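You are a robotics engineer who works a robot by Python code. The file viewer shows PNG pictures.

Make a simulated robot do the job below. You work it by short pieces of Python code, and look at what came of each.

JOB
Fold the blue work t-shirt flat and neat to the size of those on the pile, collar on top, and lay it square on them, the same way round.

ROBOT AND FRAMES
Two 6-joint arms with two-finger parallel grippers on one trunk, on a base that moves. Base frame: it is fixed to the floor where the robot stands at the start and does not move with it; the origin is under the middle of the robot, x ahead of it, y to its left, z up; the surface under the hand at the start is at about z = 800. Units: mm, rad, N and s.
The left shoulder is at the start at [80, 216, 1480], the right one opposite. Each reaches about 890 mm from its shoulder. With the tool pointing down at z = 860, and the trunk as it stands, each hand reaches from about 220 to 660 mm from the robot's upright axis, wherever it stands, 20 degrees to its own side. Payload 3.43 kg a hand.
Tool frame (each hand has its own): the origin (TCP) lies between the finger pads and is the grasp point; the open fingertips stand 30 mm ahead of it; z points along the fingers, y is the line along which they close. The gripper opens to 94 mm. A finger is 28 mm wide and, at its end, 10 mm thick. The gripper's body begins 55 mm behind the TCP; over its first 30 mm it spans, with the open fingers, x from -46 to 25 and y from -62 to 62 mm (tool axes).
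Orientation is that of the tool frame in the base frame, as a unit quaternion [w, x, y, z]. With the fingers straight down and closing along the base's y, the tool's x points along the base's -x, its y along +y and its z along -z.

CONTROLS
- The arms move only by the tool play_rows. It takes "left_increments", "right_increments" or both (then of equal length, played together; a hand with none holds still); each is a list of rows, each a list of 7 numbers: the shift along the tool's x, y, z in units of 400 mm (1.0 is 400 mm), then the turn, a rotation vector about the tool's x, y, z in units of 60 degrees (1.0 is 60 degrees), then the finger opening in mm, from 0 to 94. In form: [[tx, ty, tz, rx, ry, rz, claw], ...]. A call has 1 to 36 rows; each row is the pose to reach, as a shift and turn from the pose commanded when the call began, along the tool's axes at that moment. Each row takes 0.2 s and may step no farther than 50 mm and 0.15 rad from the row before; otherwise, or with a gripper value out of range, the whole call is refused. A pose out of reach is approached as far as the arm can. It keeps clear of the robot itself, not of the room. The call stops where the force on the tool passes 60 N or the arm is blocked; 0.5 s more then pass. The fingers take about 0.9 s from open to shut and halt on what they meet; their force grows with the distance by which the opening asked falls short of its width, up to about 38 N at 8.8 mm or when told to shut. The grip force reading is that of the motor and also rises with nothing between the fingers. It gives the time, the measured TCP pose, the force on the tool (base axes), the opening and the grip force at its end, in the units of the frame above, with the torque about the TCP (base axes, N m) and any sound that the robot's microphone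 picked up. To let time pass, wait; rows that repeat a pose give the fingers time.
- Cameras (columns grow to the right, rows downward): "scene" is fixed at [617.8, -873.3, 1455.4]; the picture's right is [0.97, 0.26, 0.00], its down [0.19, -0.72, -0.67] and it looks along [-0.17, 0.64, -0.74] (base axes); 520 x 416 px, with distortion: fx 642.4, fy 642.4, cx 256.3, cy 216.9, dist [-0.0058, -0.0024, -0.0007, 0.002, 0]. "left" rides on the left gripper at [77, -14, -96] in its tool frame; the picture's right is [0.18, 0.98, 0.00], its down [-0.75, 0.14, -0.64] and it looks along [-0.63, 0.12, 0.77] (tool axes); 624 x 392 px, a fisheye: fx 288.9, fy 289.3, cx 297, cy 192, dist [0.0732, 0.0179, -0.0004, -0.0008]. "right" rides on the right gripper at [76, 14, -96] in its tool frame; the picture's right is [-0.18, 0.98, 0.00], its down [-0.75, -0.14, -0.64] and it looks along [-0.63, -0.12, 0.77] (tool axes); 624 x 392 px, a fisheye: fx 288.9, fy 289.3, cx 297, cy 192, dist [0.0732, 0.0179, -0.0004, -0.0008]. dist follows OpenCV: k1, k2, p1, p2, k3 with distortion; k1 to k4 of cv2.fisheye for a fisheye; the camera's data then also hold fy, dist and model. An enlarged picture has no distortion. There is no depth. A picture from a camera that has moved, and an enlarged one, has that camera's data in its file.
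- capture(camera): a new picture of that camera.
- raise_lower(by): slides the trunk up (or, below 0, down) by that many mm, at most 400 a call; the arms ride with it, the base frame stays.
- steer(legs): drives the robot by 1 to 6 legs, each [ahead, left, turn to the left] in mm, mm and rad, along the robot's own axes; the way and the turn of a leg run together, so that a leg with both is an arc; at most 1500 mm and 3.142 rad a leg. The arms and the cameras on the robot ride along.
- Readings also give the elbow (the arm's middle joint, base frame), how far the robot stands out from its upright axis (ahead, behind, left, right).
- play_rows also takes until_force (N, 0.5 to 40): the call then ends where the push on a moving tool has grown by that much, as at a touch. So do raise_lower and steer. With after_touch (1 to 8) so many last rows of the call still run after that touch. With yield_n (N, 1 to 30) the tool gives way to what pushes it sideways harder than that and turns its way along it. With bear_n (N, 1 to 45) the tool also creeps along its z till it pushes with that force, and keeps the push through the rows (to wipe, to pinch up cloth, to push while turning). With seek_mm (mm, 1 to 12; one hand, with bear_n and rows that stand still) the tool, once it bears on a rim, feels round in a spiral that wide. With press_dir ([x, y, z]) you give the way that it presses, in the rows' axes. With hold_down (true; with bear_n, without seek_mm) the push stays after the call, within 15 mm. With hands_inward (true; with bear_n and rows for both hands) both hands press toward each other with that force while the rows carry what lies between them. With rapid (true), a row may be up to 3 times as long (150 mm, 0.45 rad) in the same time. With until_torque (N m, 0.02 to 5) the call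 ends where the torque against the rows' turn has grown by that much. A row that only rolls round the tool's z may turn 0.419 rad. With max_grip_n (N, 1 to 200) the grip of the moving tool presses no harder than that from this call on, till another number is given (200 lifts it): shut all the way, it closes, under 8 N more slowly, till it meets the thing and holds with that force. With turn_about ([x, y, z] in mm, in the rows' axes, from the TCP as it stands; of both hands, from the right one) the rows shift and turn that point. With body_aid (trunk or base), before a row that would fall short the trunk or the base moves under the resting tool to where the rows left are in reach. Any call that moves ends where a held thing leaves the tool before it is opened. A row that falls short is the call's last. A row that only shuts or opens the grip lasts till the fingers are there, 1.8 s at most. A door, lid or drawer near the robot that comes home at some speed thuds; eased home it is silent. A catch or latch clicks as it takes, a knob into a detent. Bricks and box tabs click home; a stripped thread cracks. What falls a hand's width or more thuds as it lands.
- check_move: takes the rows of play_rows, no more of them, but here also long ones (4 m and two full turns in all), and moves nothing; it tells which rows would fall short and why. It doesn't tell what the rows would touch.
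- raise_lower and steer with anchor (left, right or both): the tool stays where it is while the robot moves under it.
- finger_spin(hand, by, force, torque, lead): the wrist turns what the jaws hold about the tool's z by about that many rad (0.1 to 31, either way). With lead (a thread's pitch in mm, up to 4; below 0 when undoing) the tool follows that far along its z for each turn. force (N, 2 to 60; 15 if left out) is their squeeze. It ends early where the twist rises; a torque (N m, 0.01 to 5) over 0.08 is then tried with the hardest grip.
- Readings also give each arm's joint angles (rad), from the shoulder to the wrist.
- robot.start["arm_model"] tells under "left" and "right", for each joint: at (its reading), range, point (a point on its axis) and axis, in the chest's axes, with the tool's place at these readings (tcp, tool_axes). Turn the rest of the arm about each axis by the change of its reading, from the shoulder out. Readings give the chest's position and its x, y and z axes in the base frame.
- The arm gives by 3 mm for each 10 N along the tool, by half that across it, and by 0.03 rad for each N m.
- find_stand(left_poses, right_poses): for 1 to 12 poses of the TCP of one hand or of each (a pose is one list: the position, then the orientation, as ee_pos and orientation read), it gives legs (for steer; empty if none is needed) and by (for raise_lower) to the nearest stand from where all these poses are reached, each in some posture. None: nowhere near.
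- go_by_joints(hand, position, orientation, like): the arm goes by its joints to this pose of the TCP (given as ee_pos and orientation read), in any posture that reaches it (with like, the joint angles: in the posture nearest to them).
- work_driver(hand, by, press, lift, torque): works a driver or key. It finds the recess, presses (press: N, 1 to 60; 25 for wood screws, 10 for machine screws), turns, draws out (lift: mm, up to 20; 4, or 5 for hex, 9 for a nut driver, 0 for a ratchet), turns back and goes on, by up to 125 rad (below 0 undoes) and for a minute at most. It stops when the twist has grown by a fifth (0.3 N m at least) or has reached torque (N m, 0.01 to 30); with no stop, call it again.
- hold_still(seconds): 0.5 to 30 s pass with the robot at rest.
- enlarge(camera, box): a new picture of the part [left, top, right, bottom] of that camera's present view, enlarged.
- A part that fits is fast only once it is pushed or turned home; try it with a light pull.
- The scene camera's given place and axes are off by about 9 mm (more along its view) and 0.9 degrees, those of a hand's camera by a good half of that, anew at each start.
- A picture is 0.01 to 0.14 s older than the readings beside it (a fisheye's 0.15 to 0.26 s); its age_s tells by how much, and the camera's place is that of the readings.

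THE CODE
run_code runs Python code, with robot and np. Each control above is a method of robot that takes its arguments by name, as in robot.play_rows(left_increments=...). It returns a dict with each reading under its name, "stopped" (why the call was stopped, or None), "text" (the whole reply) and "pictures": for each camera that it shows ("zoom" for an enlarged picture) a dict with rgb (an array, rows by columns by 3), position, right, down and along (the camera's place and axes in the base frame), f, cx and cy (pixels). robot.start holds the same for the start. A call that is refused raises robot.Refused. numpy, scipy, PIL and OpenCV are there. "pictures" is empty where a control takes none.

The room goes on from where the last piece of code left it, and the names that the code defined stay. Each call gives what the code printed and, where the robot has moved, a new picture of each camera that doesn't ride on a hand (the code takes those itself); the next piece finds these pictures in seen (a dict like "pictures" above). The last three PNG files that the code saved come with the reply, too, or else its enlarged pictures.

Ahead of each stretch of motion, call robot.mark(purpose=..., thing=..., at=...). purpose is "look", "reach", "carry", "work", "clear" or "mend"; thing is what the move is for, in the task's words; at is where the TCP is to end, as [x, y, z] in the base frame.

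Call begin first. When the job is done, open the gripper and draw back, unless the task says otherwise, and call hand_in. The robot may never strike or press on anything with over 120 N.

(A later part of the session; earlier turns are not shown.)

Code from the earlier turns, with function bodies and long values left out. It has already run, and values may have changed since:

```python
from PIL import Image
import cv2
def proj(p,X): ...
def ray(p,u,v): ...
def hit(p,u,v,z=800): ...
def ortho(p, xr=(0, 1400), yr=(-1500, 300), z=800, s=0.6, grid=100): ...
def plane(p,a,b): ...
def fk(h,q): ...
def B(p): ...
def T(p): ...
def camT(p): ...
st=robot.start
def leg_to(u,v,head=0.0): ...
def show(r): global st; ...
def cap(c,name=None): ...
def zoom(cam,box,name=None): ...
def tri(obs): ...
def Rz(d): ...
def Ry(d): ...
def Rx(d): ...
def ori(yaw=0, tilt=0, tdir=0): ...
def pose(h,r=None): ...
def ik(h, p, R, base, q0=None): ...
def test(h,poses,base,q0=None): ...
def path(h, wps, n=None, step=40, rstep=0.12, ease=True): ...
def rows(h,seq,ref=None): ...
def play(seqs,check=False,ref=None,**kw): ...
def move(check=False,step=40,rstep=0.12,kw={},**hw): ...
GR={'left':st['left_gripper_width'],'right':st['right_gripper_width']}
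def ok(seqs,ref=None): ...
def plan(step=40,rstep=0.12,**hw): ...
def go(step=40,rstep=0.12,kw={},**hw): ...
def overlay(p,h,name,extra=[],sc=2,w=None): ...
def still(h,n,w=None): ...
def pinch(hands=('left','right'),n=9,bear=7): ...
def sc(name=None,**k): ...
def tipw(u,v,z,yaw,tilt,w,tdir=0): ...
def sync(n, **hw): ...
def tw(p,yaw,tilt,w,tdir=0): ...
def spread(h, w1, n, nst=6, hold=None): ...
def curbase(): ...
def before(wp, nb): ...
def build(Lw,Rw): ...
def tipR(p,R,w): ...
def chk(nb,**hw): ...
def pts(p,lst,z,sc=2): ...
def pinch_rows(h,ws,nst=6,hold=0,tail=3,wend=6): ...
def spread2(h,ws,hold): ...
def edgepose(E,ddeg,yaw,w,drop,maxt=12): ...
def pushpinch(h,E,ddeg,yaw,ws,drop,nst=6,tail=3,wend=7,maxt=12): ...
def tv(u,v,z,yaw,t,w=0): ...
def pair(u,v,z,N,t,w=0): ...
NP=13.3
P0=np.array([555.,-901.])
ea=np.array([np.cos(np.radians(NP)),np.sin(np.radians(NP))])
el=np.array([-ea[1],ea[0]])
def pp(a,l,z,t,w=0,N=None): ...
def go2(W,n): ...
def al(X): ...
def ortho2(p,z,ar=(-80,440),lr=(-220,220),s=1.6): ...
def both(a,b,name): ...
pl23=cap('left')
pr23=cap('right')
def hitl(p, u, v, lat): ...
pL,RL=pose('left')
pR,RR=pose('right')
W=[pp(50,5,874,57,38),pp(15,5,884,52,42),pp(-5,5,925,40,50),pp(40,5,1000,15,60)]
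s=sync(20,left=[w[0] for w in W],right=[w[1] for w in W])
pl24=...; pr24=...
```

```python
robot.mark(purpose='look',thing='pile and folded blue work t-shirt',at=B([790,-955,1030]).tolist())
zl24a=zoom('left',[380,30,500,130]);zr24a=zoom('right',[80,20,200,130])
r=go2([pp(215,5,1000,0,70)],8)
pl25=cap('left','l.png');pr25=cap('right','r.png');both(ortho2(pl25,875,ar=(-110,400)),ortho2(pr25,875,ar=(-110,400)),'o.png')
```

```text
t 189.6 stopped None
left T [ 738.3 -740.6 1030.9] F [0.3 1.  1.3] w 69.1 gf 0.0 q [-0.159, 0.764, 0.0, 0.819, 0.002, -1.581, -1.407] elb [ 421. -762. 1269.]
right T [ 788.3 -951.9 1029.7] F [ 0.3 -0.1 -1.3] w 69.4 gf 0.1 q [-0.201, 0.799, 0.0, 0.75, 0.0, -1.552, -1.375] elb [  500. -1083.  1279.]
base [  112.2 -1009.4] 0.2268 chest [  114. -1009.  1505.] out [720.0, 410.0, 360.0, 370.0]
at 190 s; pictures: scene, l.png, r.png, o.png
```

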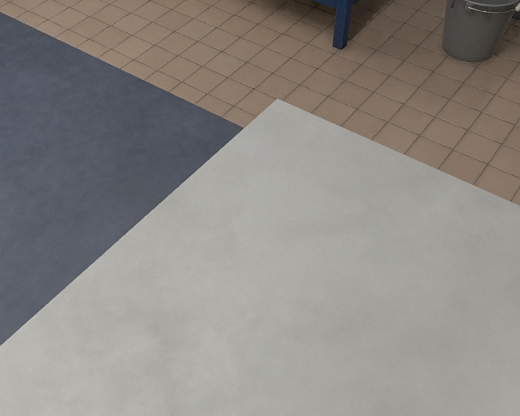

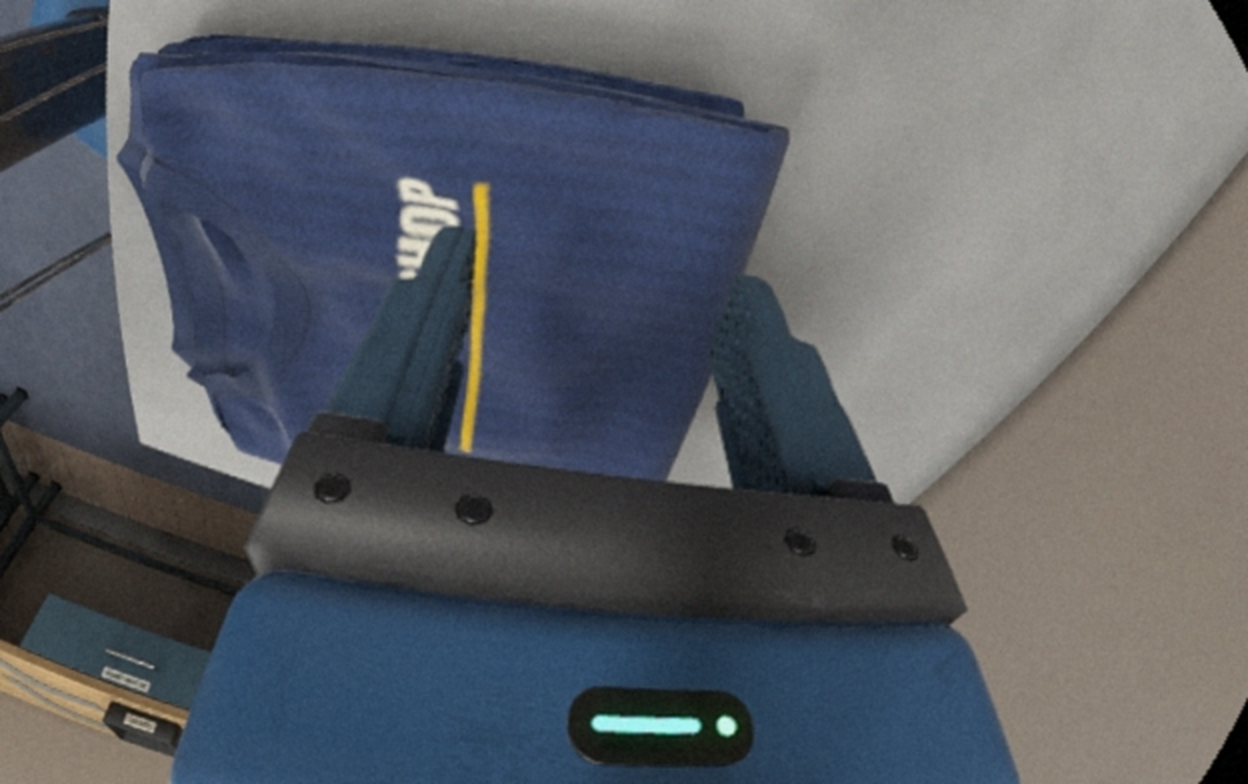

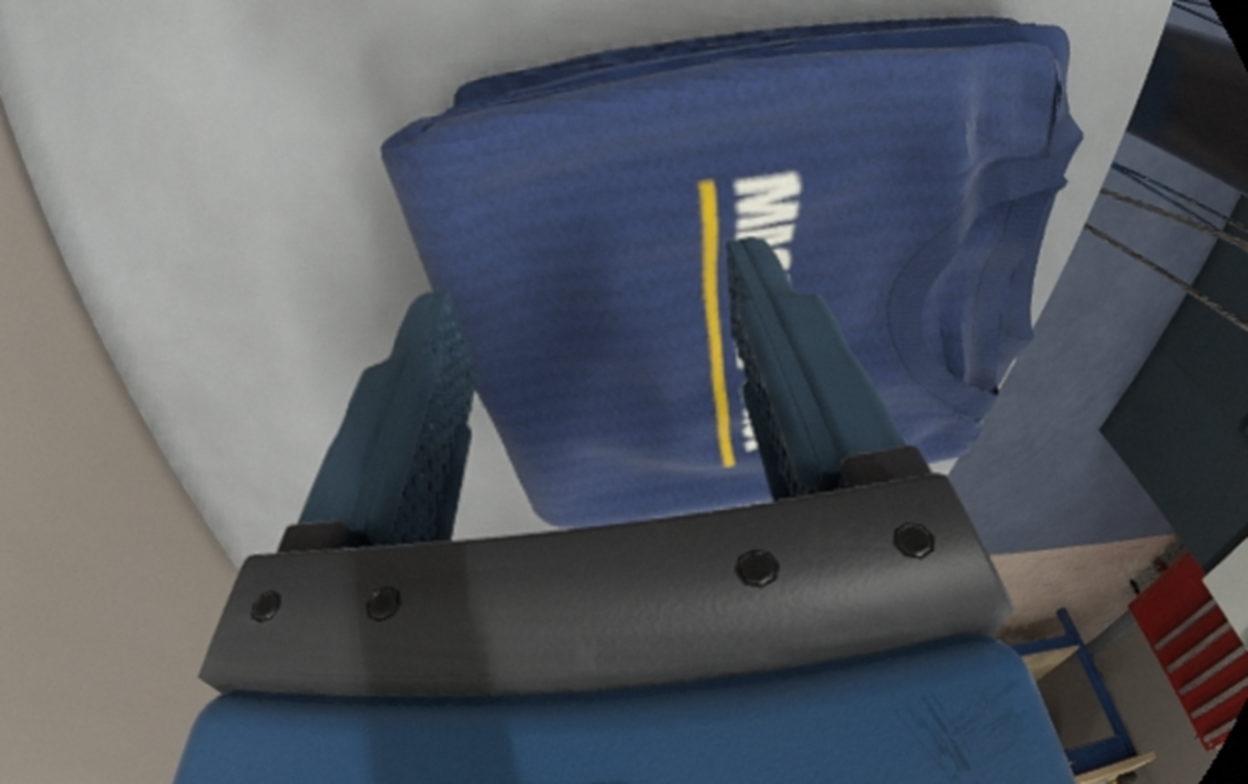

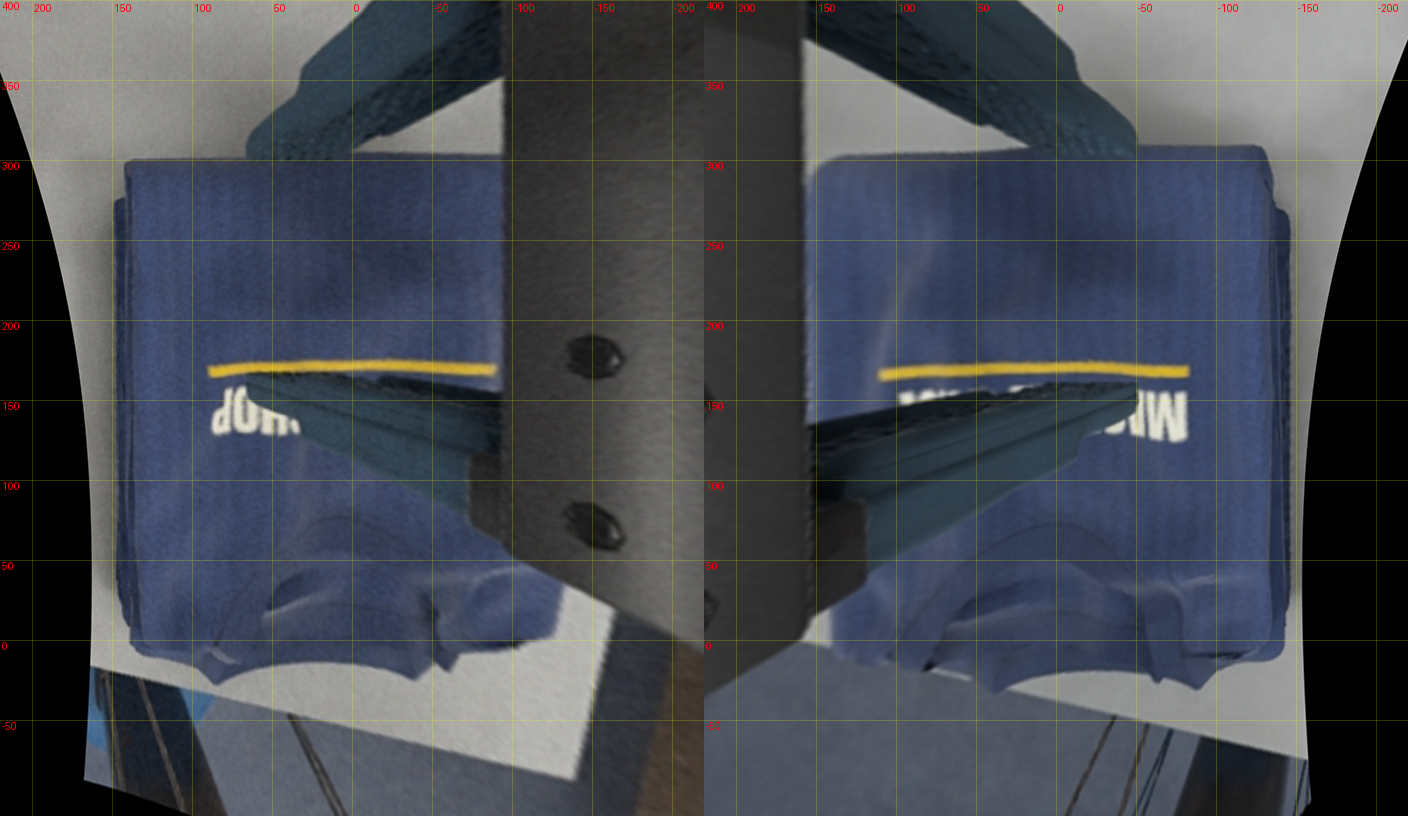

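```python
zl25=zoom('left',[45,10,185,240],'z1.png');zr25=zoom('right',[420,5,560,235],'z2.png')
zl25b=zoom('left',[330,25,430,105]);zr25b=zoom('right',[170,15,270,95])
c=Image.new('RGB',(1248,1248));
for i,p in enumerate([zl25b,zr25b,zl24a,zr24a]): c.paste(Image.fromarray(p['rgb']),((i%2)*624,(i//2)*624))
c.save('z3.png')
print('yellow ends',al(tri([(pl25,482/2,184/2),(pr25,729/2,466/2)])[0]),al(tri([(pl25,466/2,452/2),(pr25,706/2,181/2)])[0]))
print('far L corner',al(tri([(pl25,788/2,130/2),(pl24,946/2,160/2)])[0]),'far R corner',al(tri([(pr25,382/2,151/2),(pr24,213/2,180/2)])[0]))
print('R collar tip',al(tri([(pr25,1067/2,183/2),(pl25,187/2,375/2),(pr24,822/2,226/2)])[0]))
print('neck front',al(tri([(pr25,889/2,305/2),(pl25,311/2,305/2)])[0]))
```

```text
yellow ends [169.1  94.9 888.8] [169.8 -84.5 880.6]
far L corner [303.6 139.1 862.7] far R corner [ 302.6 -128.4  888.4]
R collar tip [-24.3 -62.3 874.2]
neck front [ 72.6   3.4 869.8]
at 190 s; pictures: z1.png, z2.png, z3.png
```

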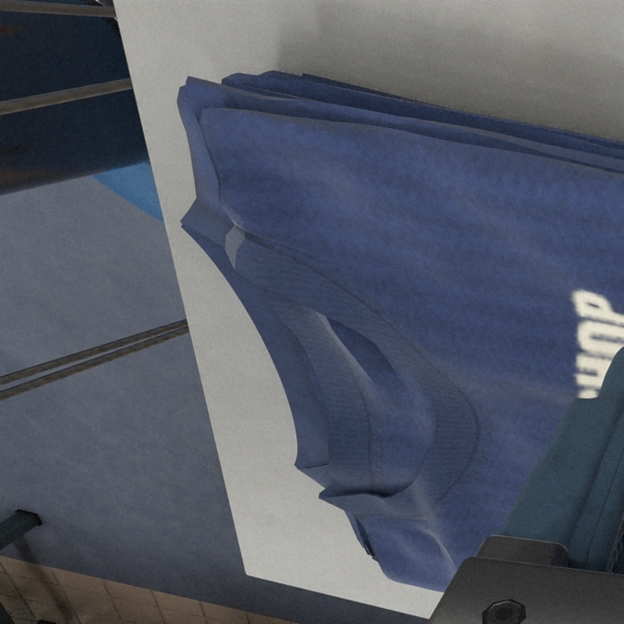

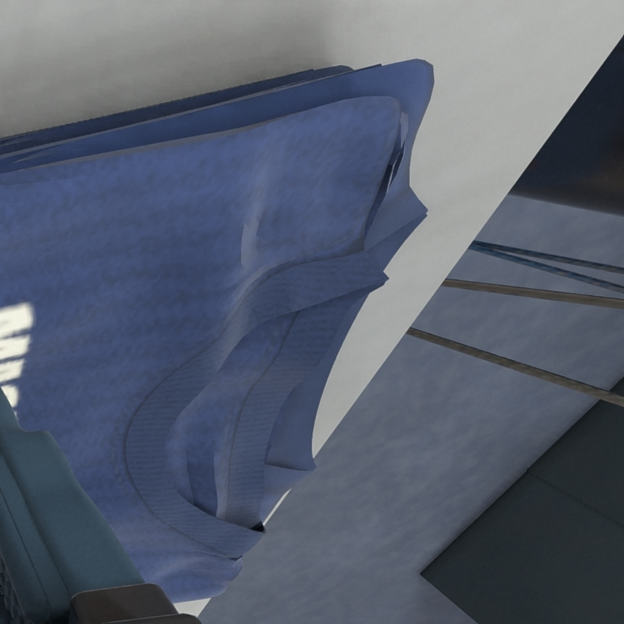

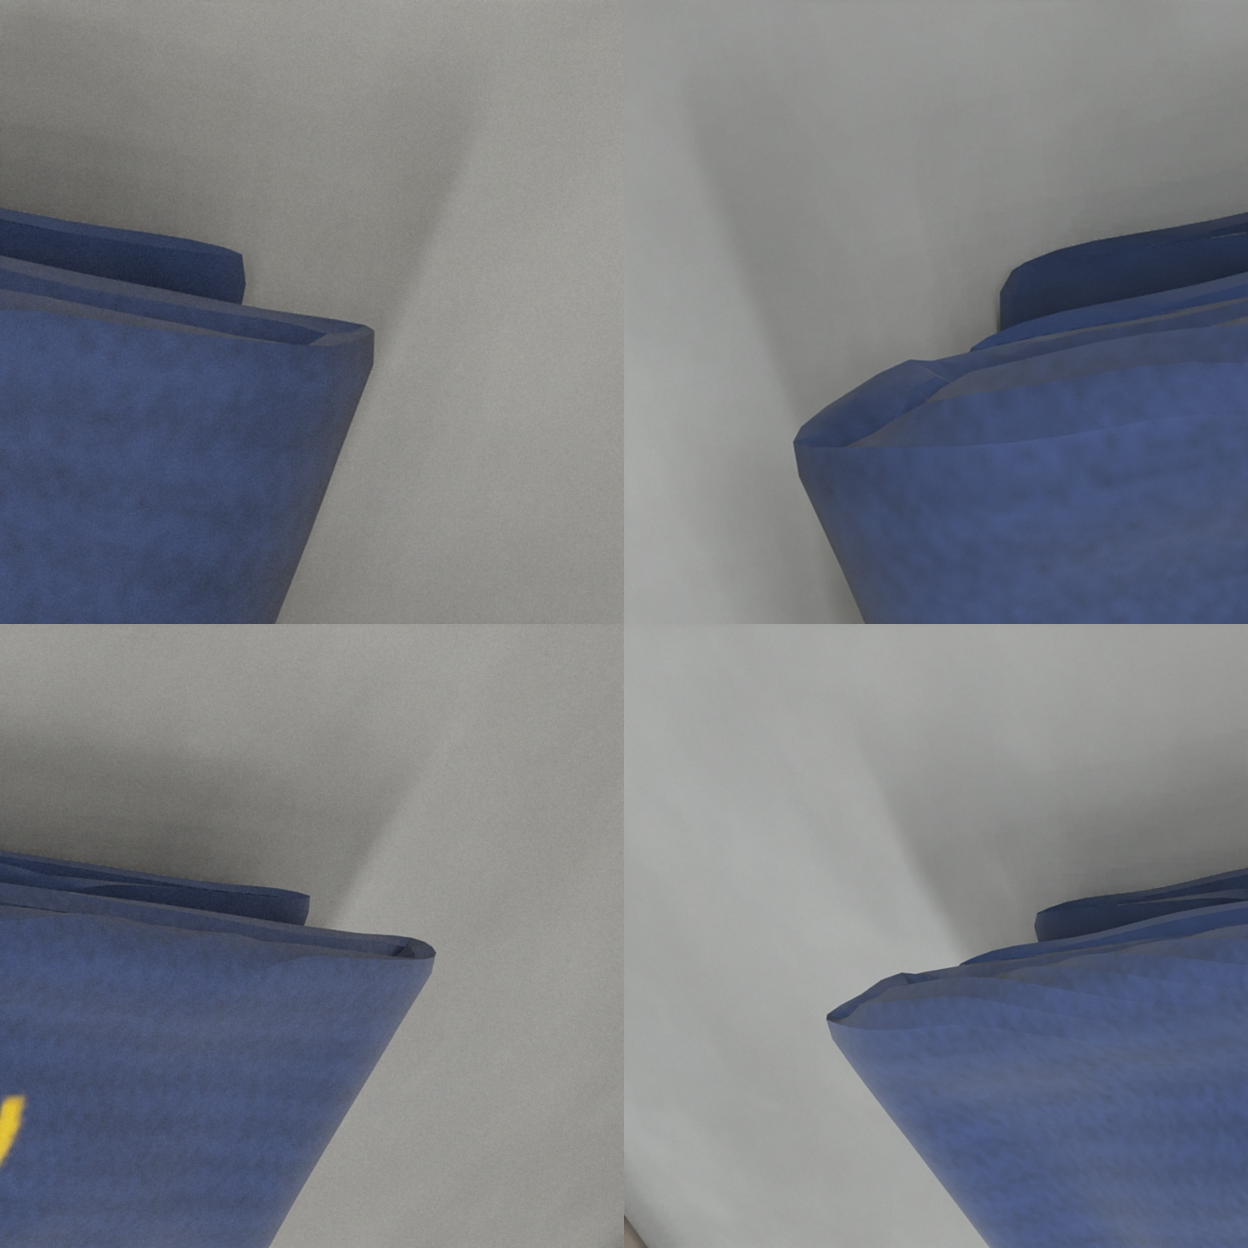

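```python
from scipy.ndimage import gaussian_filter,uniform_filter,median_filter
def tiles(cam,xs,ys,sz=110):
    return [zoom(cam,[x,y,x+sz,y+sz]) for x in xs for y in ys]
TL=tiles('left',[50,140,230,310],[10,100,160]);TRr=tiles('right',[180,270,360,445],[5,95,160])
ar=(-50,320);lr=(-150,150);S_=1.0
aa=ar[1]-np.arange(int(ar[1]-ar[0]));ll=lr[1]-np.arange(int(lr[1]-lr[0]))
XY=P0+aa[:,None,None]*ea+ll[None,:,None]*el
def prep(p):
    g=p['rgb'].astype(np.float32);m=(g[...,2]>1.22*g[...,1])|(g[...,0]>140)&(g[...,2]<200)
    m=cv2.erode(cv2.medianBlur(m.astype(np.uint8),9),np.ones((5,5),np.uint8))
    return cv2.GaussianBlur(np.log(g.mean(2)+5),(0,0),1.5),m.astype(np.float32)
PL_=[prep(p) for p in TL];PR_=[prep(p) for p in TRr]
def mosaic(Ts,Ps,z,da=0):
    X=np.concatenate([XY+da*ea,np.full(XY.shape[:2]+(1,),z)],-1);acc=np.zeros(XY.shape[:2],np.float32);ws=acc.copy()
    for p,(g,m) in zip(Ts,Ps):
        u,v,k=proj(p,X);u=np.clip(u,-9,1e4).astype(np.float32);v=np.clip(v,-9,1e4).astype(np.float32)
        w=cv2.remap(m,u,v,cv2.INTER_NEAREST)*k;im=cv2.remap(g,u,v,cv2.INTER_LINEAR)
        hp=im-gaussian_filter(im*w,6)/np.maximum(gaussian_filter(w,6),1e-3)
        acc+=np.clip(hp,-.06,.06)*w;ws+=w
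    return acc/np.maximum(ws,1e-3),(ws>0).astype(np.float32)
zs=np.arange(850,906,1.0)
ML=[mosaic(TL,PL_,z) for z in zs];MR=[mosaic(TRr,PR_,z) for z in zs]
best=None
for sh in range(-8,9):
    C_=[]
    for (a,ma),(b,mb) in zip(ML,MR):
        b=np.roll(b,sh,0);m=ma*np.roll(mb,sh,0);f=lambda x:gaussian_filter(x*m,8)
        C_.append(f(a*b)/np.sqrt(f(a*a)*f(b*b)+1e-12)*(gaussian_filter(m,8)>.5))
    C_=np.array(C_);sc_=C_.max(0).mean()
    if best is None or sc_>best[0]: best=(sc_,sh,C_)
print(best[:2]);C_=best[2];Z=zs[C_.argmax(0)];Q=C_.max(0)
im=cv2.applyColorMap(((Z-850)/55*255).astype(np.uint8),cv2.COLORMAP_JET)[...,::-1].copy();im[Q<.4]=0
Image.fromarray(im).resize((750,925),Image.NEAREST).save('h.png')
for i in range(15,370,25): print(int(aa[i]),' '.join('%4d'%Z[i,j] if Q[i,j]>.4 else '   .' for j in range(20,290,20)))
```

```text
(np.float32(0.29463658), -5)
305  885    .    .    .    .    .    .    .    .    .    .    .    .    .
280  888  870  870  878    .    .    .    .    .    .    .    .    .    .
255  890  859  868  877    .    .    .    .  867  877  878    .    .    .
230  892    .    .    .    .    .    .    .  872  873  880  871    .    .
205  892    .    .  882  859  892    .    .    .    .    .    .  850    .
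180  892  904  888  897  905  905  877  854  854  854  866  874    .    .
155  892    .  888    .    .    .    .    .    .    .    .    .    .    .
130    .    .    .    .    .    .    .    .    .    .    .    .    .    .
105    .    .    .    .    .    .  881  880    .    .    .    .    .    .
80    .    .    .    .    .    .  871  870  871  873    .    .    .    .
55    .    .  857    .    .  872  874  876  874    .  878  888    .    .
30  863  894    .  881  881  869  859  875    .  863  854  871  853  865
5    .    .    .    .    .    .    .    .  905    .  856    .    .    .
-20    .    .    .    .    .    .  858  868  892  893    .  905    .  850
-45    .    .  852  857    .    .  858  857  853  860  869  850  852  850
at 190 s; pictures: h.png
```

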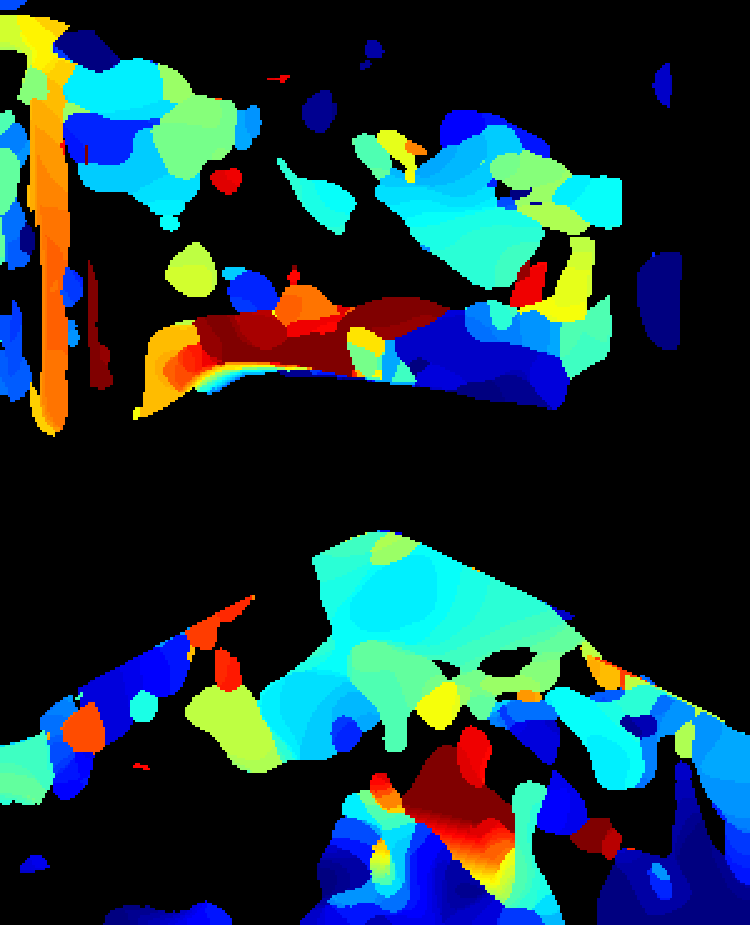

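```python
def hp(h,a,l,z,t,w):
    m=P0+a*ea+l*el;return tipw(m[0],m[1],z,NP+(-90 if h=='left' else 90),t,w,NP)
test('left',[hp('left',a,118,858,0,94)[:2] for a in (225,)],curbase());test('right',[hp('right',a,-112,858,0,94)[:2] for a in (225,)],curbase())
for t in (0,):
    for a in (225,205,185):
        s={'left':[hp('left',a,118,900,t,94),hp('left',a,118,855,t,94)],'right':[hp('right',a,-112,900,t,94),hp('right',a,-112,855,t,94)]}
        print(a,t,ok(s))
```

```text
left [ 747. -734.  888.] err 38.8 q [-0.15  0.85  0.22 -0.   -0.95 -1.42] elb [ 438. -758. 1294.]
right [ 800. -958.  888.] err 41.8 q [-0.18  0.85  0.22  0.   -0.95 -1.39] elb [  511. -1083.  1295.]
left hand would fall short: row 1, 2 (row 1: the arm is stretched; short by 41.0 mm and 0.0 rad; the last pose is in reach with the trunk moved by -100.0 mm; with body_aid the robot looks for a place from which the rows are in reach)
right hand would fall short: row 1, 2 (row 1: the arm is stretched; short by 51.0 mm and 0.0 rad; the last pose is in reach with the trunk moved by -250.0 mm; with body_aid the robot looks for a place from which the rows are in reach)
225 0 False
left hand would fall short: row 1, 2 (row 1: the arm is stretched; short by 16.0 mm and 0.0 rad; the last pose is in reach with the trunk moved by -200.0 mm; with body_aid the robot looks for a place from which the rows are in reach)
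right hand would fall short: row 1, 2 (row 1: the arm is stretched; short by 23.0 mm and 0.0 rad; the last pose is in reach with the trunk moved by -200.0 mm; with body_aid the robot looks for a place from which the rows are in reach)
205 0 False
left hand would fall short: row 2 (row 2: the arm is stretched; short by 27.0 mm and 0.0 rad; the last pose is in reach with the trunk moved by -150.0 mm; with body_aid the robot looks for a place from which the rows are in reach)
right hand would fall short: row 2 (row 2: the arm is stretched; short by 36.0 mm and 0.0 rad; the last pose is in reach with the trunk moved by -150.0 mm; with body_aid the robot looks for a place from which the rows are in reach)
185 0 False
at 190 s; pictures: scene
```

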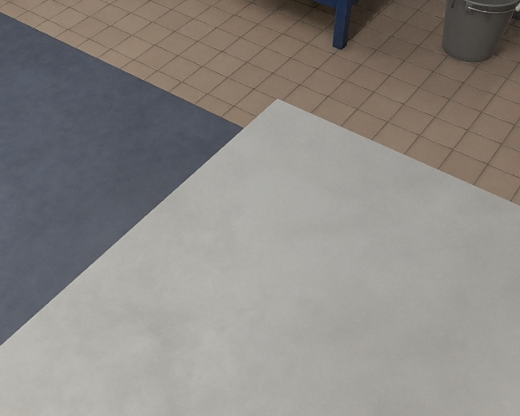

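```python
robot.mark(purpose='work',thing='folded blue work t-shirt, pat it flat',at=B([800,-958,892]).tolist())
r=robot.raise_lower(by=-95);show(r)
r=go(step=15,left=[hp('left',220,116,899,0,94),hp('left',220,117,876,0,94)],right=[hp('right',220,-109,899,0,94),hp('right',220,-110,876,0,94)])
r=robot.play_rows(left_increments=[[0,0,0,0,0,0,94]]*9,right_increments=[[0,0,0,0,0,0,94]]*9,bear_n=4);show(r)
cap('left','l.png');cap('right','r.png');
```

```text
t 191.3 stopped None
left T [ 738.1 -740.5  936. ] F [ 1.7  0.9 -0.5] w 69.1 gf 0.2 q [-0.159, 0.764, 0.0, 0.819, 0.002, -1.581, -1.407] elb [ 421. -762. 1175.]
right T [ 788.4 -952.3  935.4] F [-0.2 -0.5  0.1] w 69.4 gf 0.0 q [-0.199, 0.796, 0.0, 0.756, 0.0, -1.553, -1.375] elb [  500. -1083.  1184.]
base [  112.2 -1009.4] 0.2268 chest [  114. -1009.  1410.] out [720.0, 410.0, 360.0, 370.0]
t 193.3 stopped None
left T [ 742.1 -736.8  904.9] F [1.1 3.2 1.2] w 93.9 gf 0.0 q [-0.154, 0.82, 0.0, 0.611, 0.002, -1.429, -1.414] elb [ 433. -759. 1191.]
right T [ 794.  -957.4  906.4] F [0.3 0.1 1.6] w 93.9 gf 0.0 q [-0.188, 0.855, 0.0, 0.548, -0.002, -1.403, -1.388] elb [  513. -1081.  1201.]
base [  112.2 -1009.4] 0.2268 chest [  114. -1009.  1411.] out [740.0, 410.0, 360.0, 370.0]
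t 195.4 stopped None
left T [ 741.8 -737.   900.7] F [1.3 1.7 4.1] w 93.9 gf 0.1 q [-0.154, 0.831, 0.0, 0.576, 0.002, -1.405, -1.412] elb [ 435. -759. 1194.]
right T [ 794.3 -956.9  901.9] F [-0.4  0.   3.3] w 93.9 gf 0.1 q [-0.188, 0.873, 0.0, 0.497, -0.002, -1.368, -1.386] elb [  516. -1079.  1206.]
base [  112.2 -1009.4] 0.2268 chest [  113. -1009.  1411.] out [740.0, 410.0, 360.0, 370.0]
at 196 s; pictures: scene, l.png, r.png
```

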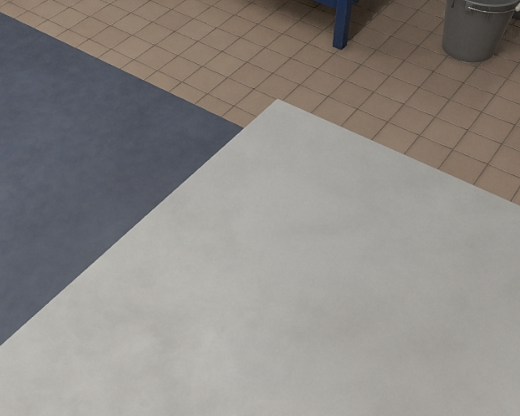

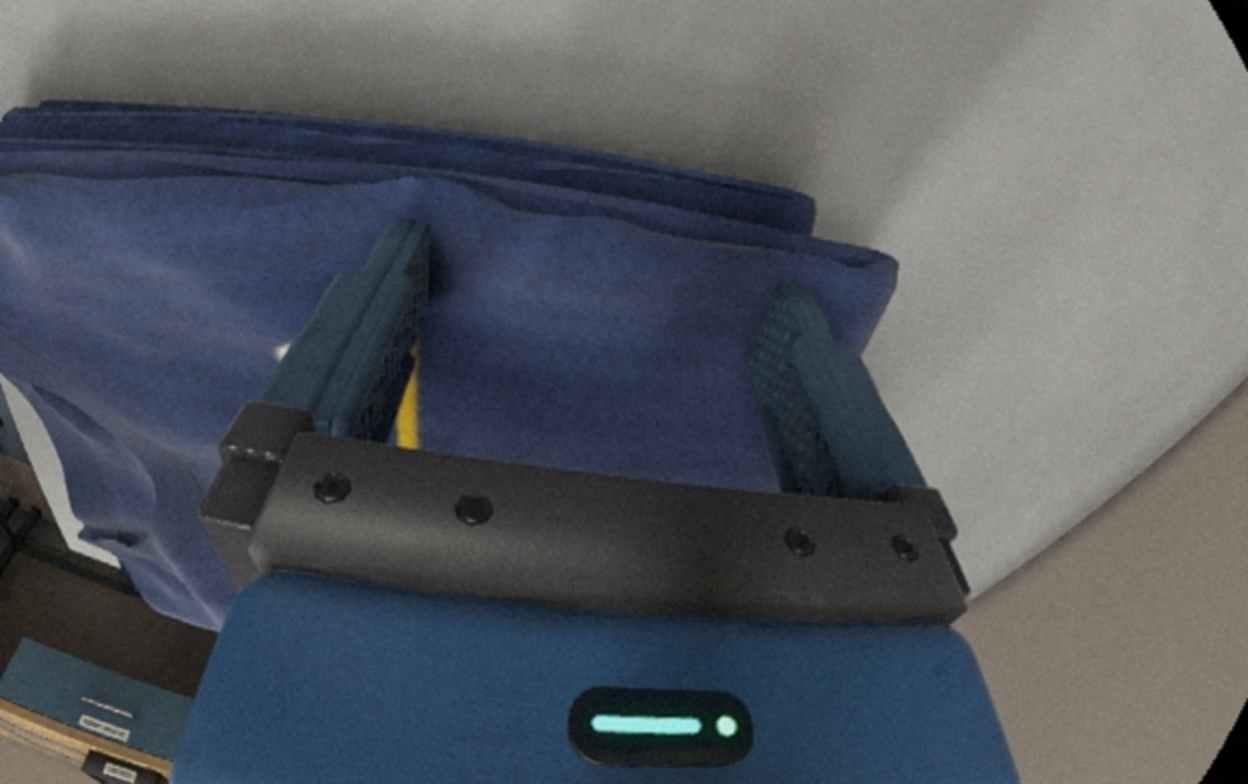

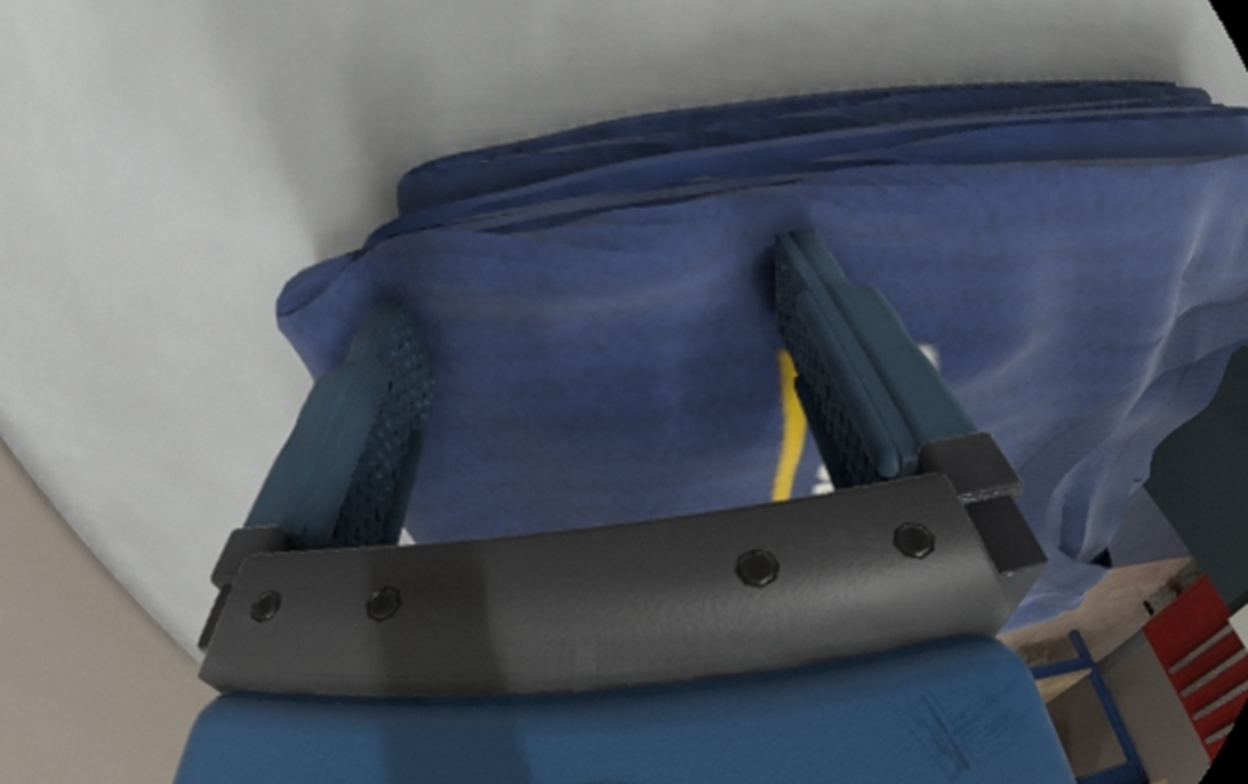

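```python
robot.mark(purpose='work',thing='folded blue work t-shirt, smooth the collar end',at=B([610,-990,902]).tolist())
r=go(step=30,left=[hp('left',215,116,902,0,94),hp('left',120,104,908,2,30),hp('left',74,100,897,0,12),hp('left',72,100,878,-0.5,12)],right=[hp('right',215,-109,902,0,94),hp('right',120,-98,908,2,30),hp('right',74,-92,897,0,12),hp('right',72,-92,878,-0.5,12)])
l26=cap('left');r26=cap('right')
r=robot.play_rows(left_increments=spread('left',94,16,7,+1),right_increments=spread('right',94,16,7,-1),bear_n=4)
GR['left']=94;GR['right']=94;show(r)
pl27=cap('left','l.png');pr27=cap('right','r.png')
```

```text
t 198.4 stopped None
left T [ 602.3 -786.9  907.5] F [1.7 2.  0.3] w 11.8 gf 0.1 q [-0.239, 0.3, 0.0, 1.503, 0.002, -1.812, -1.325] elb [ 286. -782. 1076.]
right T [ 646. -975.  907.] F [-0.4  0.  -0.4] w 11.5 gf 0.1 q [-0.279, 0.318, 0.0, 1.475, 0.003, -1.805, -1.3] elb [  370. -1129.  1078.]
base [  112.3 -1009.4] 0.2268 chest [  114. -1009.  1410.] out [580.0, 410.0, 360.0, 370.0]
t 203.9 stopped None
left T [ 563.6 -795.8  898. ] F [4.7 1.9 3. ] w 93.9 gf 0.4 q [-0.264, 0.183, 0.0, 1.635, 0.0, -1.815, -1.306] elb [ 246. -784. 1061.]
right T [ 607.7 -984.3  898. ] F [ 2.4 -0.1  4.3] w 93.9 gf 0.0 q [-0.305, 0.204, 0.0, 1.607, 0.002, -1.815, -1.274] elb [  335. -1145.  1063.]
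base [  112.4 -1009.3] 0.2268 chest [  114. -1008.  1411.] out [550.0, 410.0, 360.0, 370.0]
at 205 s; pictures: scene, l.png, r.png
```

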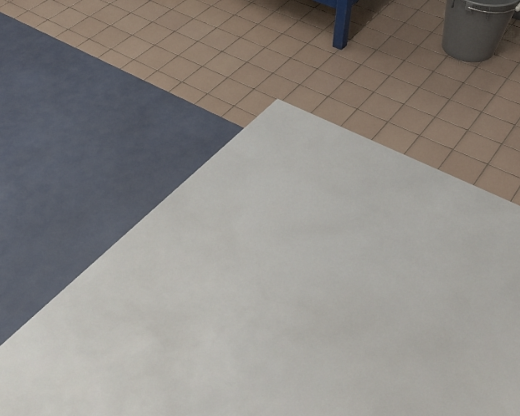

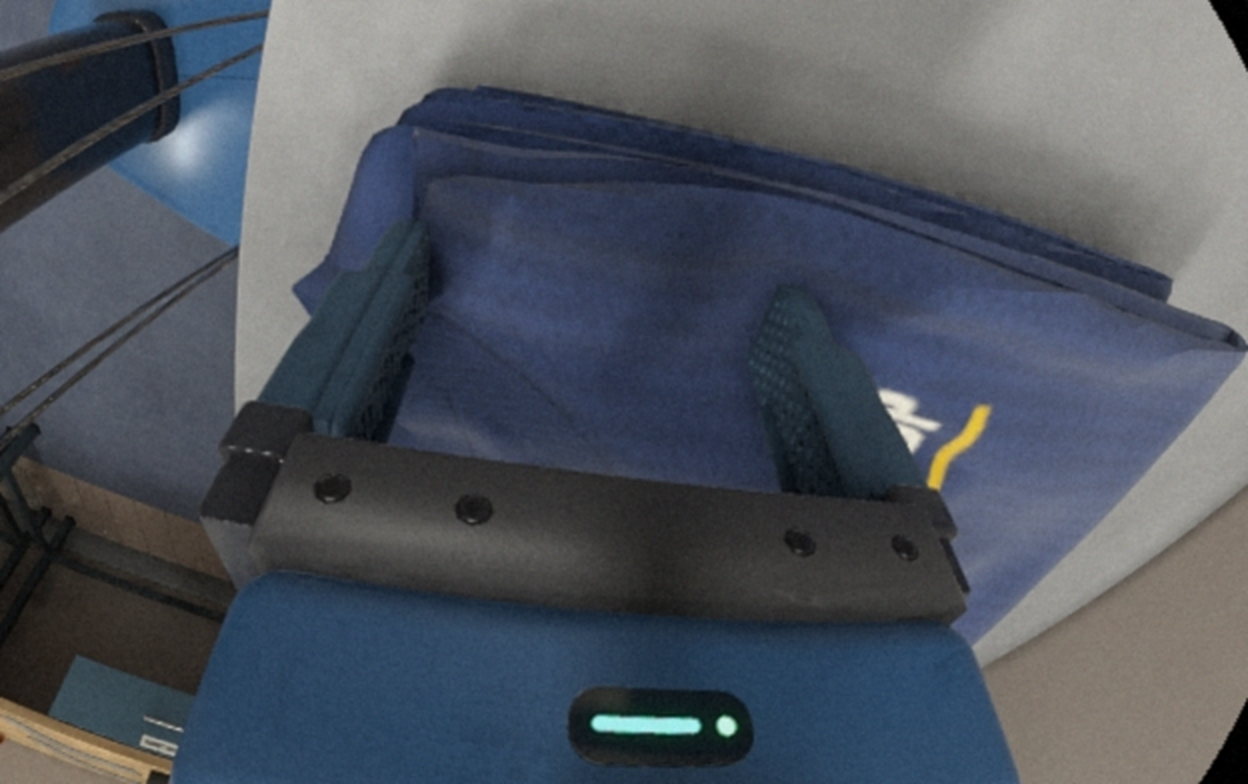

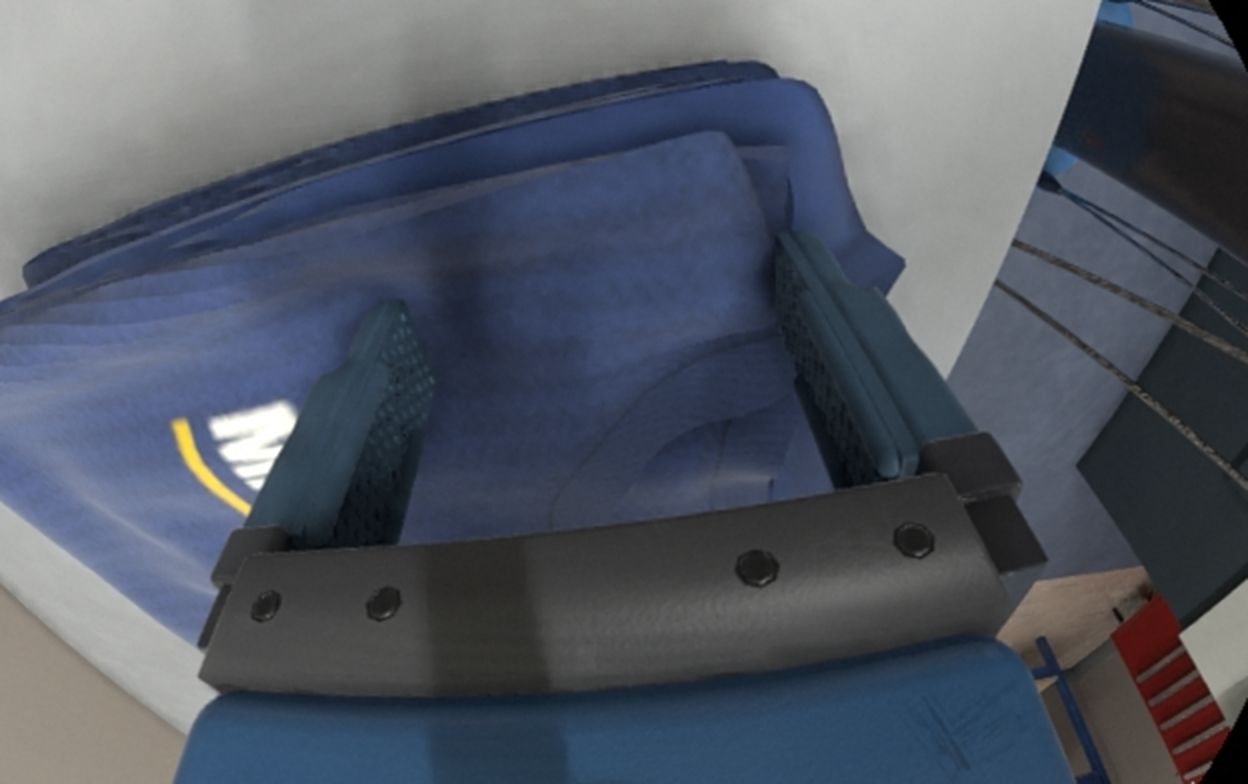

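```python
zl=zoom('left',[135,35,275,225],'z1.png');zr=zoom('right',[335,20,475,260],'z2.png')
print('L hem corner',al(hit(pl27,413/2,130/2,865)),'shoulder corner',al(hit(pl27,430/2,185/2,875)),'pile corner',al(hit(pl27,378/2,135/2,850)),'pile tip',al(hit(pl27,293/2,290/2,843)))
print('R hem corner',al(hit(pr27,788/2,147/2,865)),'shoulder corner',al(hit(pr27,725/2,134/2,873)),'pile corner',al(hit(pr27,812/2,86/2,850)),'pile tip',al(hit(pr27,905/2,263/2,843)))
print('tips',[al(pose(h)[0]+30*pose(h)[1][:,2]) for h in ('left','right')])
both(ortho2(pl27,866,ar=(-110,160),s=2.0,lr=(-20,180)),ortho2(pr27,866,ar=(-110,160),s=2.0,lr=(-180,20)),'o.png')
```

```text
L hem corner [-14.9 136.1 865. ] shoulder corner [ -8.1 127.2 875. ] pile corner [-28.1 129.1 850. ] pile tip [-60.7  72.7 843. ]
R hem corner [ -19.1 -125.7  865. ] shoulder corner [  -3.1 -133.   873. ] pile corner [ -30.1 -135.7  850. ] pile tip [-64.2 -76.8 843. ]
tips [array([ 32.6, 100.4, 868. ]), array([ 32.1, -93.2, 868. ])]
at 209 s; pictures: z1.png, z2.png, o.png
```

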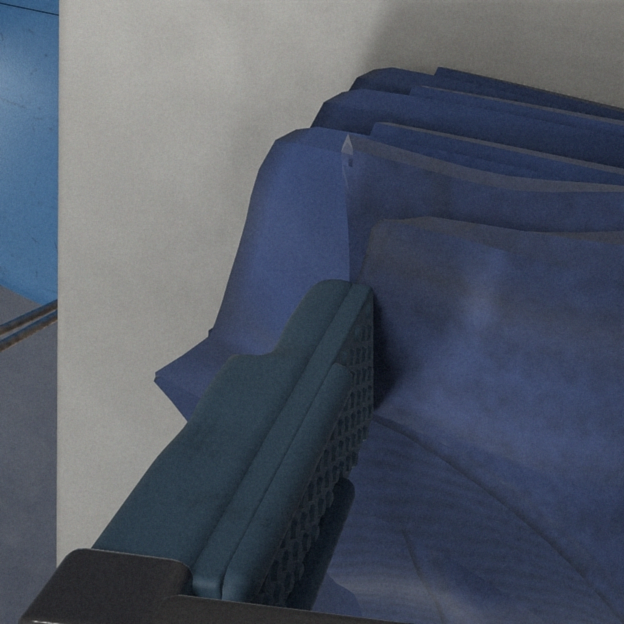

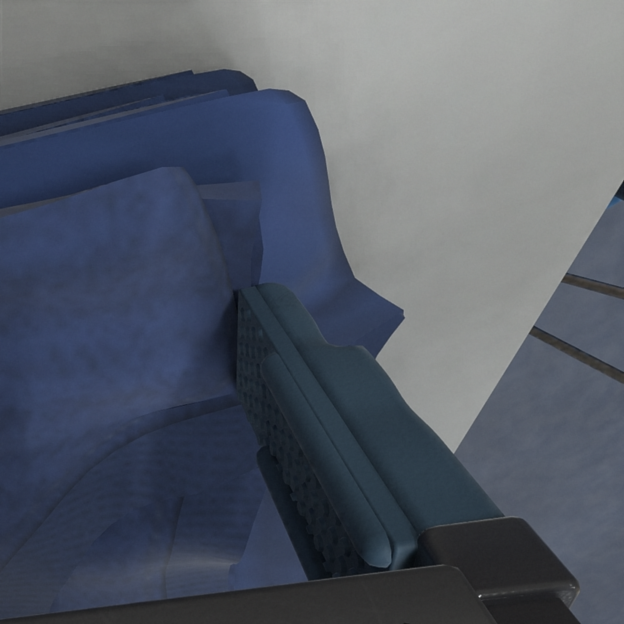

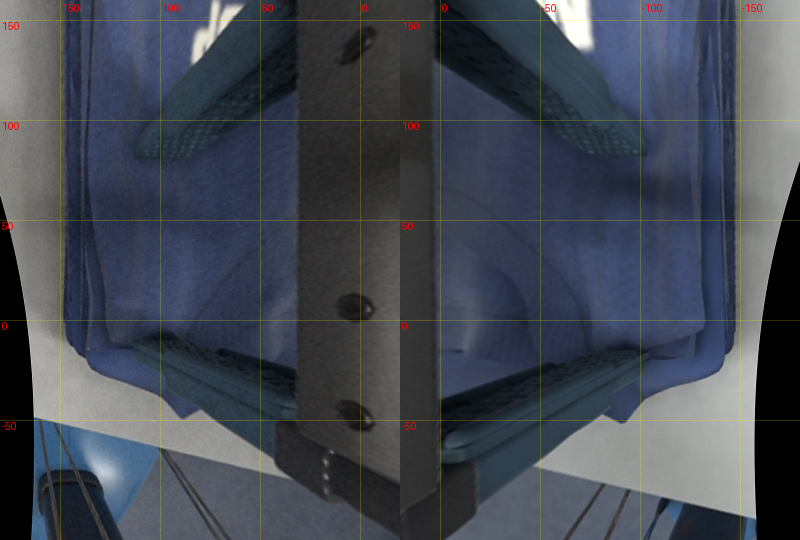

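```python
robot.mark(purpose='mend',thing='folded blue work t-shirt, square it on the pile',at=B([570,-1010,898]).tolist())
r=go(step=12,left=[hp('left',32,100,890,0,94),hp('left',20,106,894,0,40),hp('left',10,110,890,0,12),hp('left',9,110,876,0,12)],right=[hp('right',32,-93,890,0,94),hp('right',22,-104,894,0,40),hp('right',13,-110,890,0,12),hp('right',12,-110,876,0,12)])
d=np.linspace(0,1,9)[1:]
r=robot.play_rows(left_increments=[[0,0,0,0,0,0,12]]*6+[[0,-22*k/400,0,0,0,0,12] for k in d],right_increments=[[0,0,0,0,0,0,12]]*6+[[0,25*k/400,0,0,0,0,12] for k in d],bear_n=4);show(r)
pl28=cap('left','l.png');pr28=cap('right','r.png')
print('tips',[al(pose(h)[0]+30*pose(h)[1][:,2]) for h in ('left','right')])
```

```text
t 210.8 stopped None
left T [ 537.4 -792.3  904.6] F [ 0.7  1.9 -0.1] w 12.1 gf 0.0 q [-0.255, 0.124, 0.0, 1.731, 0.003, -1.871, -1.307] elb [ 225. -783. 1056.]
right T [  590.7 -1005.8   904.6] F [-0.5 -1.  -1.1] w 12.1 gf 0.0 q [-0.281, 0.141, 0.0, 1.712, 0.002, -1.862, -1.299] elb [  317. -1158.  1057.]
base [  112.2 -1009.4] 0.2268 chest [  114. -1009.  1411.] out [520.0, 410.0, 360.0, 370.0]
t 213.9 stopped None
left T [ 517.2 -796.8  897.9] F [5.4 1.9 3.8] w 12.1 gf 0.1 q [-0.269, 0.065, 0.0, 1.785, 0.003, -1.857, -1.293] elb [ 204. -783. 1051.]
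right T [  567.  -1010.7   897.3] F [ 0.7 -0.1  2.5] w 12.4 gf 0.9 q [-0.3, 0.072, 0.0, 1.775, 0.0, -1.85, -1.279] elb [  294. -1169.  1052.]
base [  112.2 -1009.4] 0.2268 chest [  114. -1009.  1410.] out [490.0, 410.0, 360.0, 370.0]
tips [array([-13.1, 110.1, 867.9]), array([ -13.7, -109.6,  867.3])]
at 215 s; pictures: scene, l.png, r.png
```

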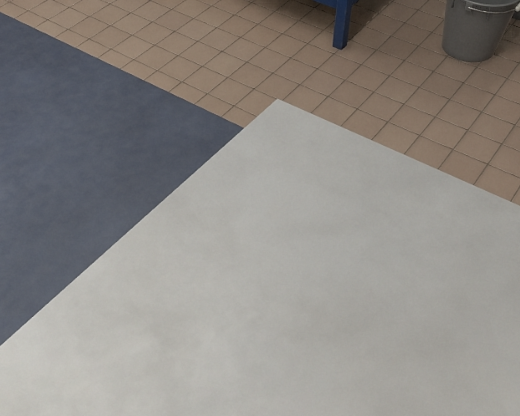

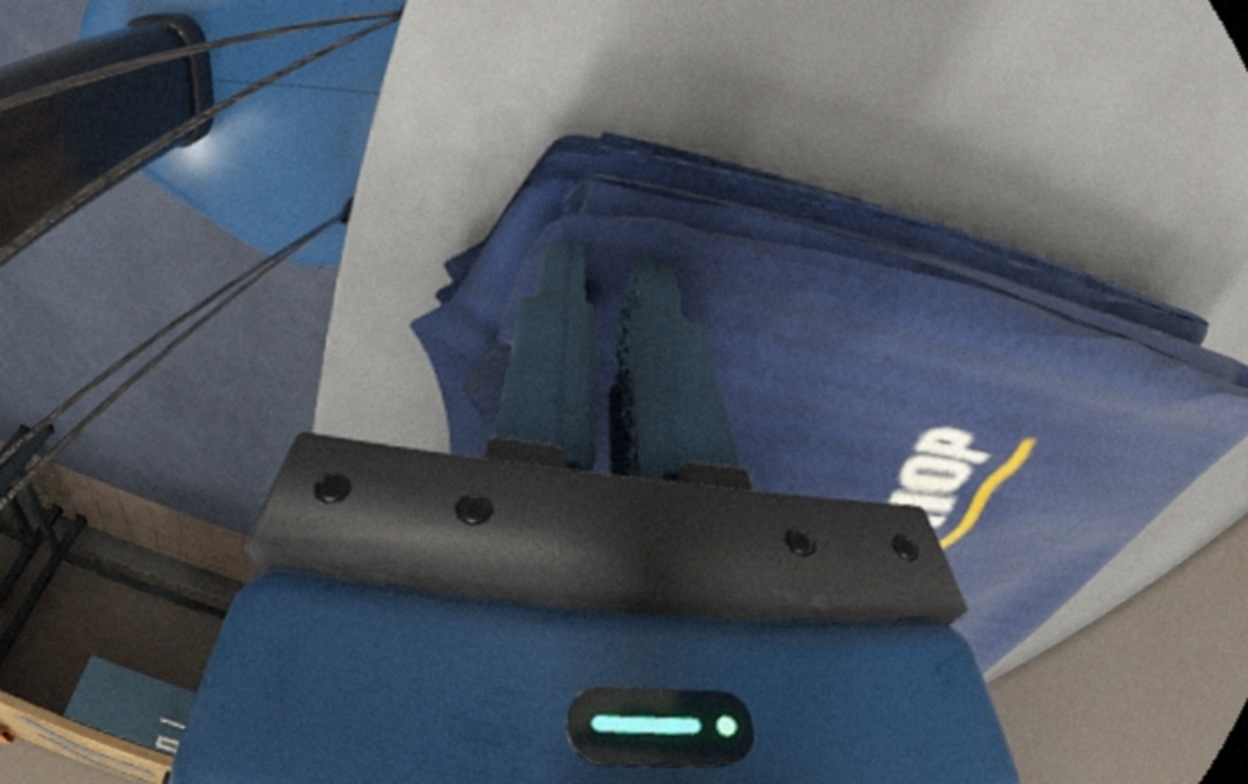

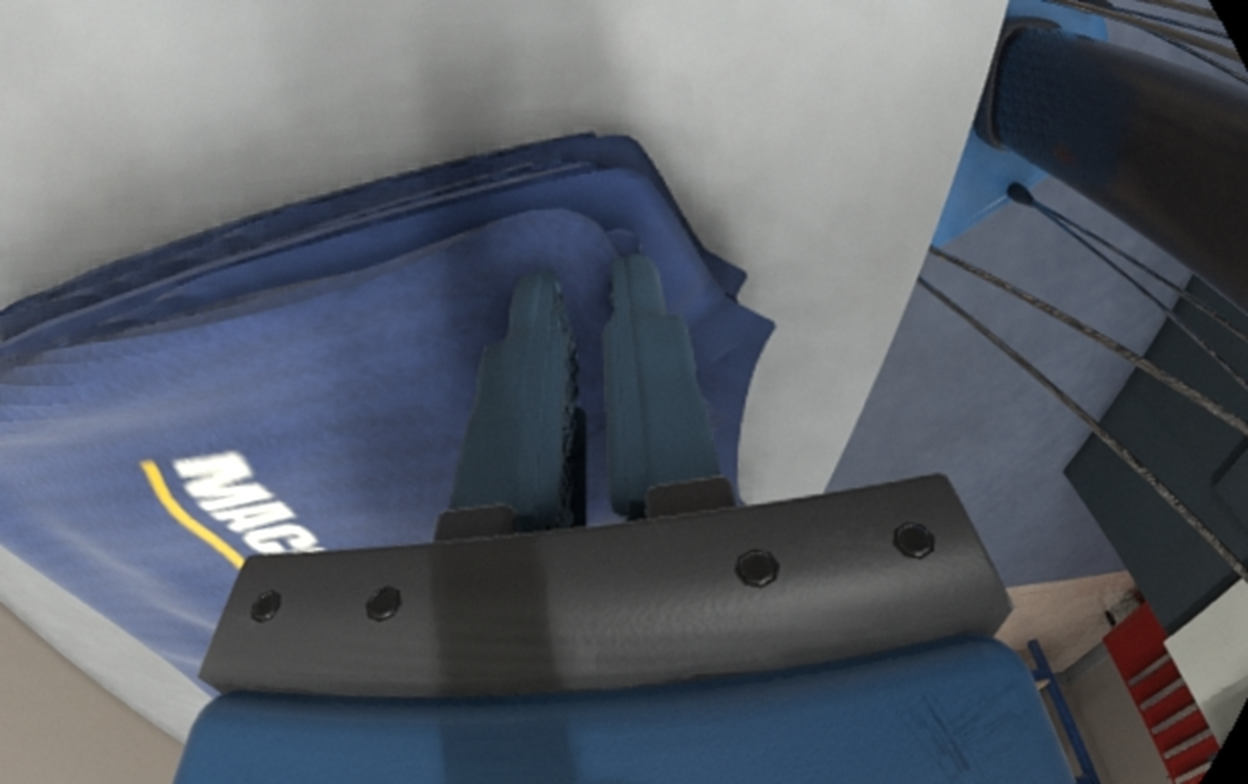

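```python
robot.mark(purpose='mend',thing='pile, push it back to its place',at=B([560,-1010,850]).tolist())
r=go(step=25,left=[hp('left',-13,110,895,2,12),hp('left',-70,106,925,16,12)],right=[hp('right',-13,-110,895,2,12),hp('right',-70,-106,925,16,12)])
pl29=cap('left','l.png');pr29=cap('right','r.png');both(ortho2(pl29,855,ar=(-130,380)),ortho2(pr29,855,ar=(-130,380)),'o.png')
```

```text
t 216.9 stopped None
left T [ 452.2 -816.8  952.7] F [ 0.5  0.5 -0.2] w 12.1 gf 0.2 q [-0.419, -0.223, 0.0, 2.232, -0.117, -1.756, -1.18] elb [ 100. -772. 1049.]
right T [  501.6 -1022.9   952.7] F [ 0.4 -0.8 -0.6] w 12.1 gf 0.1 q [-0.449, -0.204, 0.0, 2.217, -0.12, -1.765, -1.162] elb [  211. -1224.  1048.]
base [  112.2 -1009.4] 0.2268 chest [  114. -1009.  1410.] out [410.0, 410.0, 360.0, 370.0]
at 217 s; pictures: scene, l.png, r.png, o.png
```

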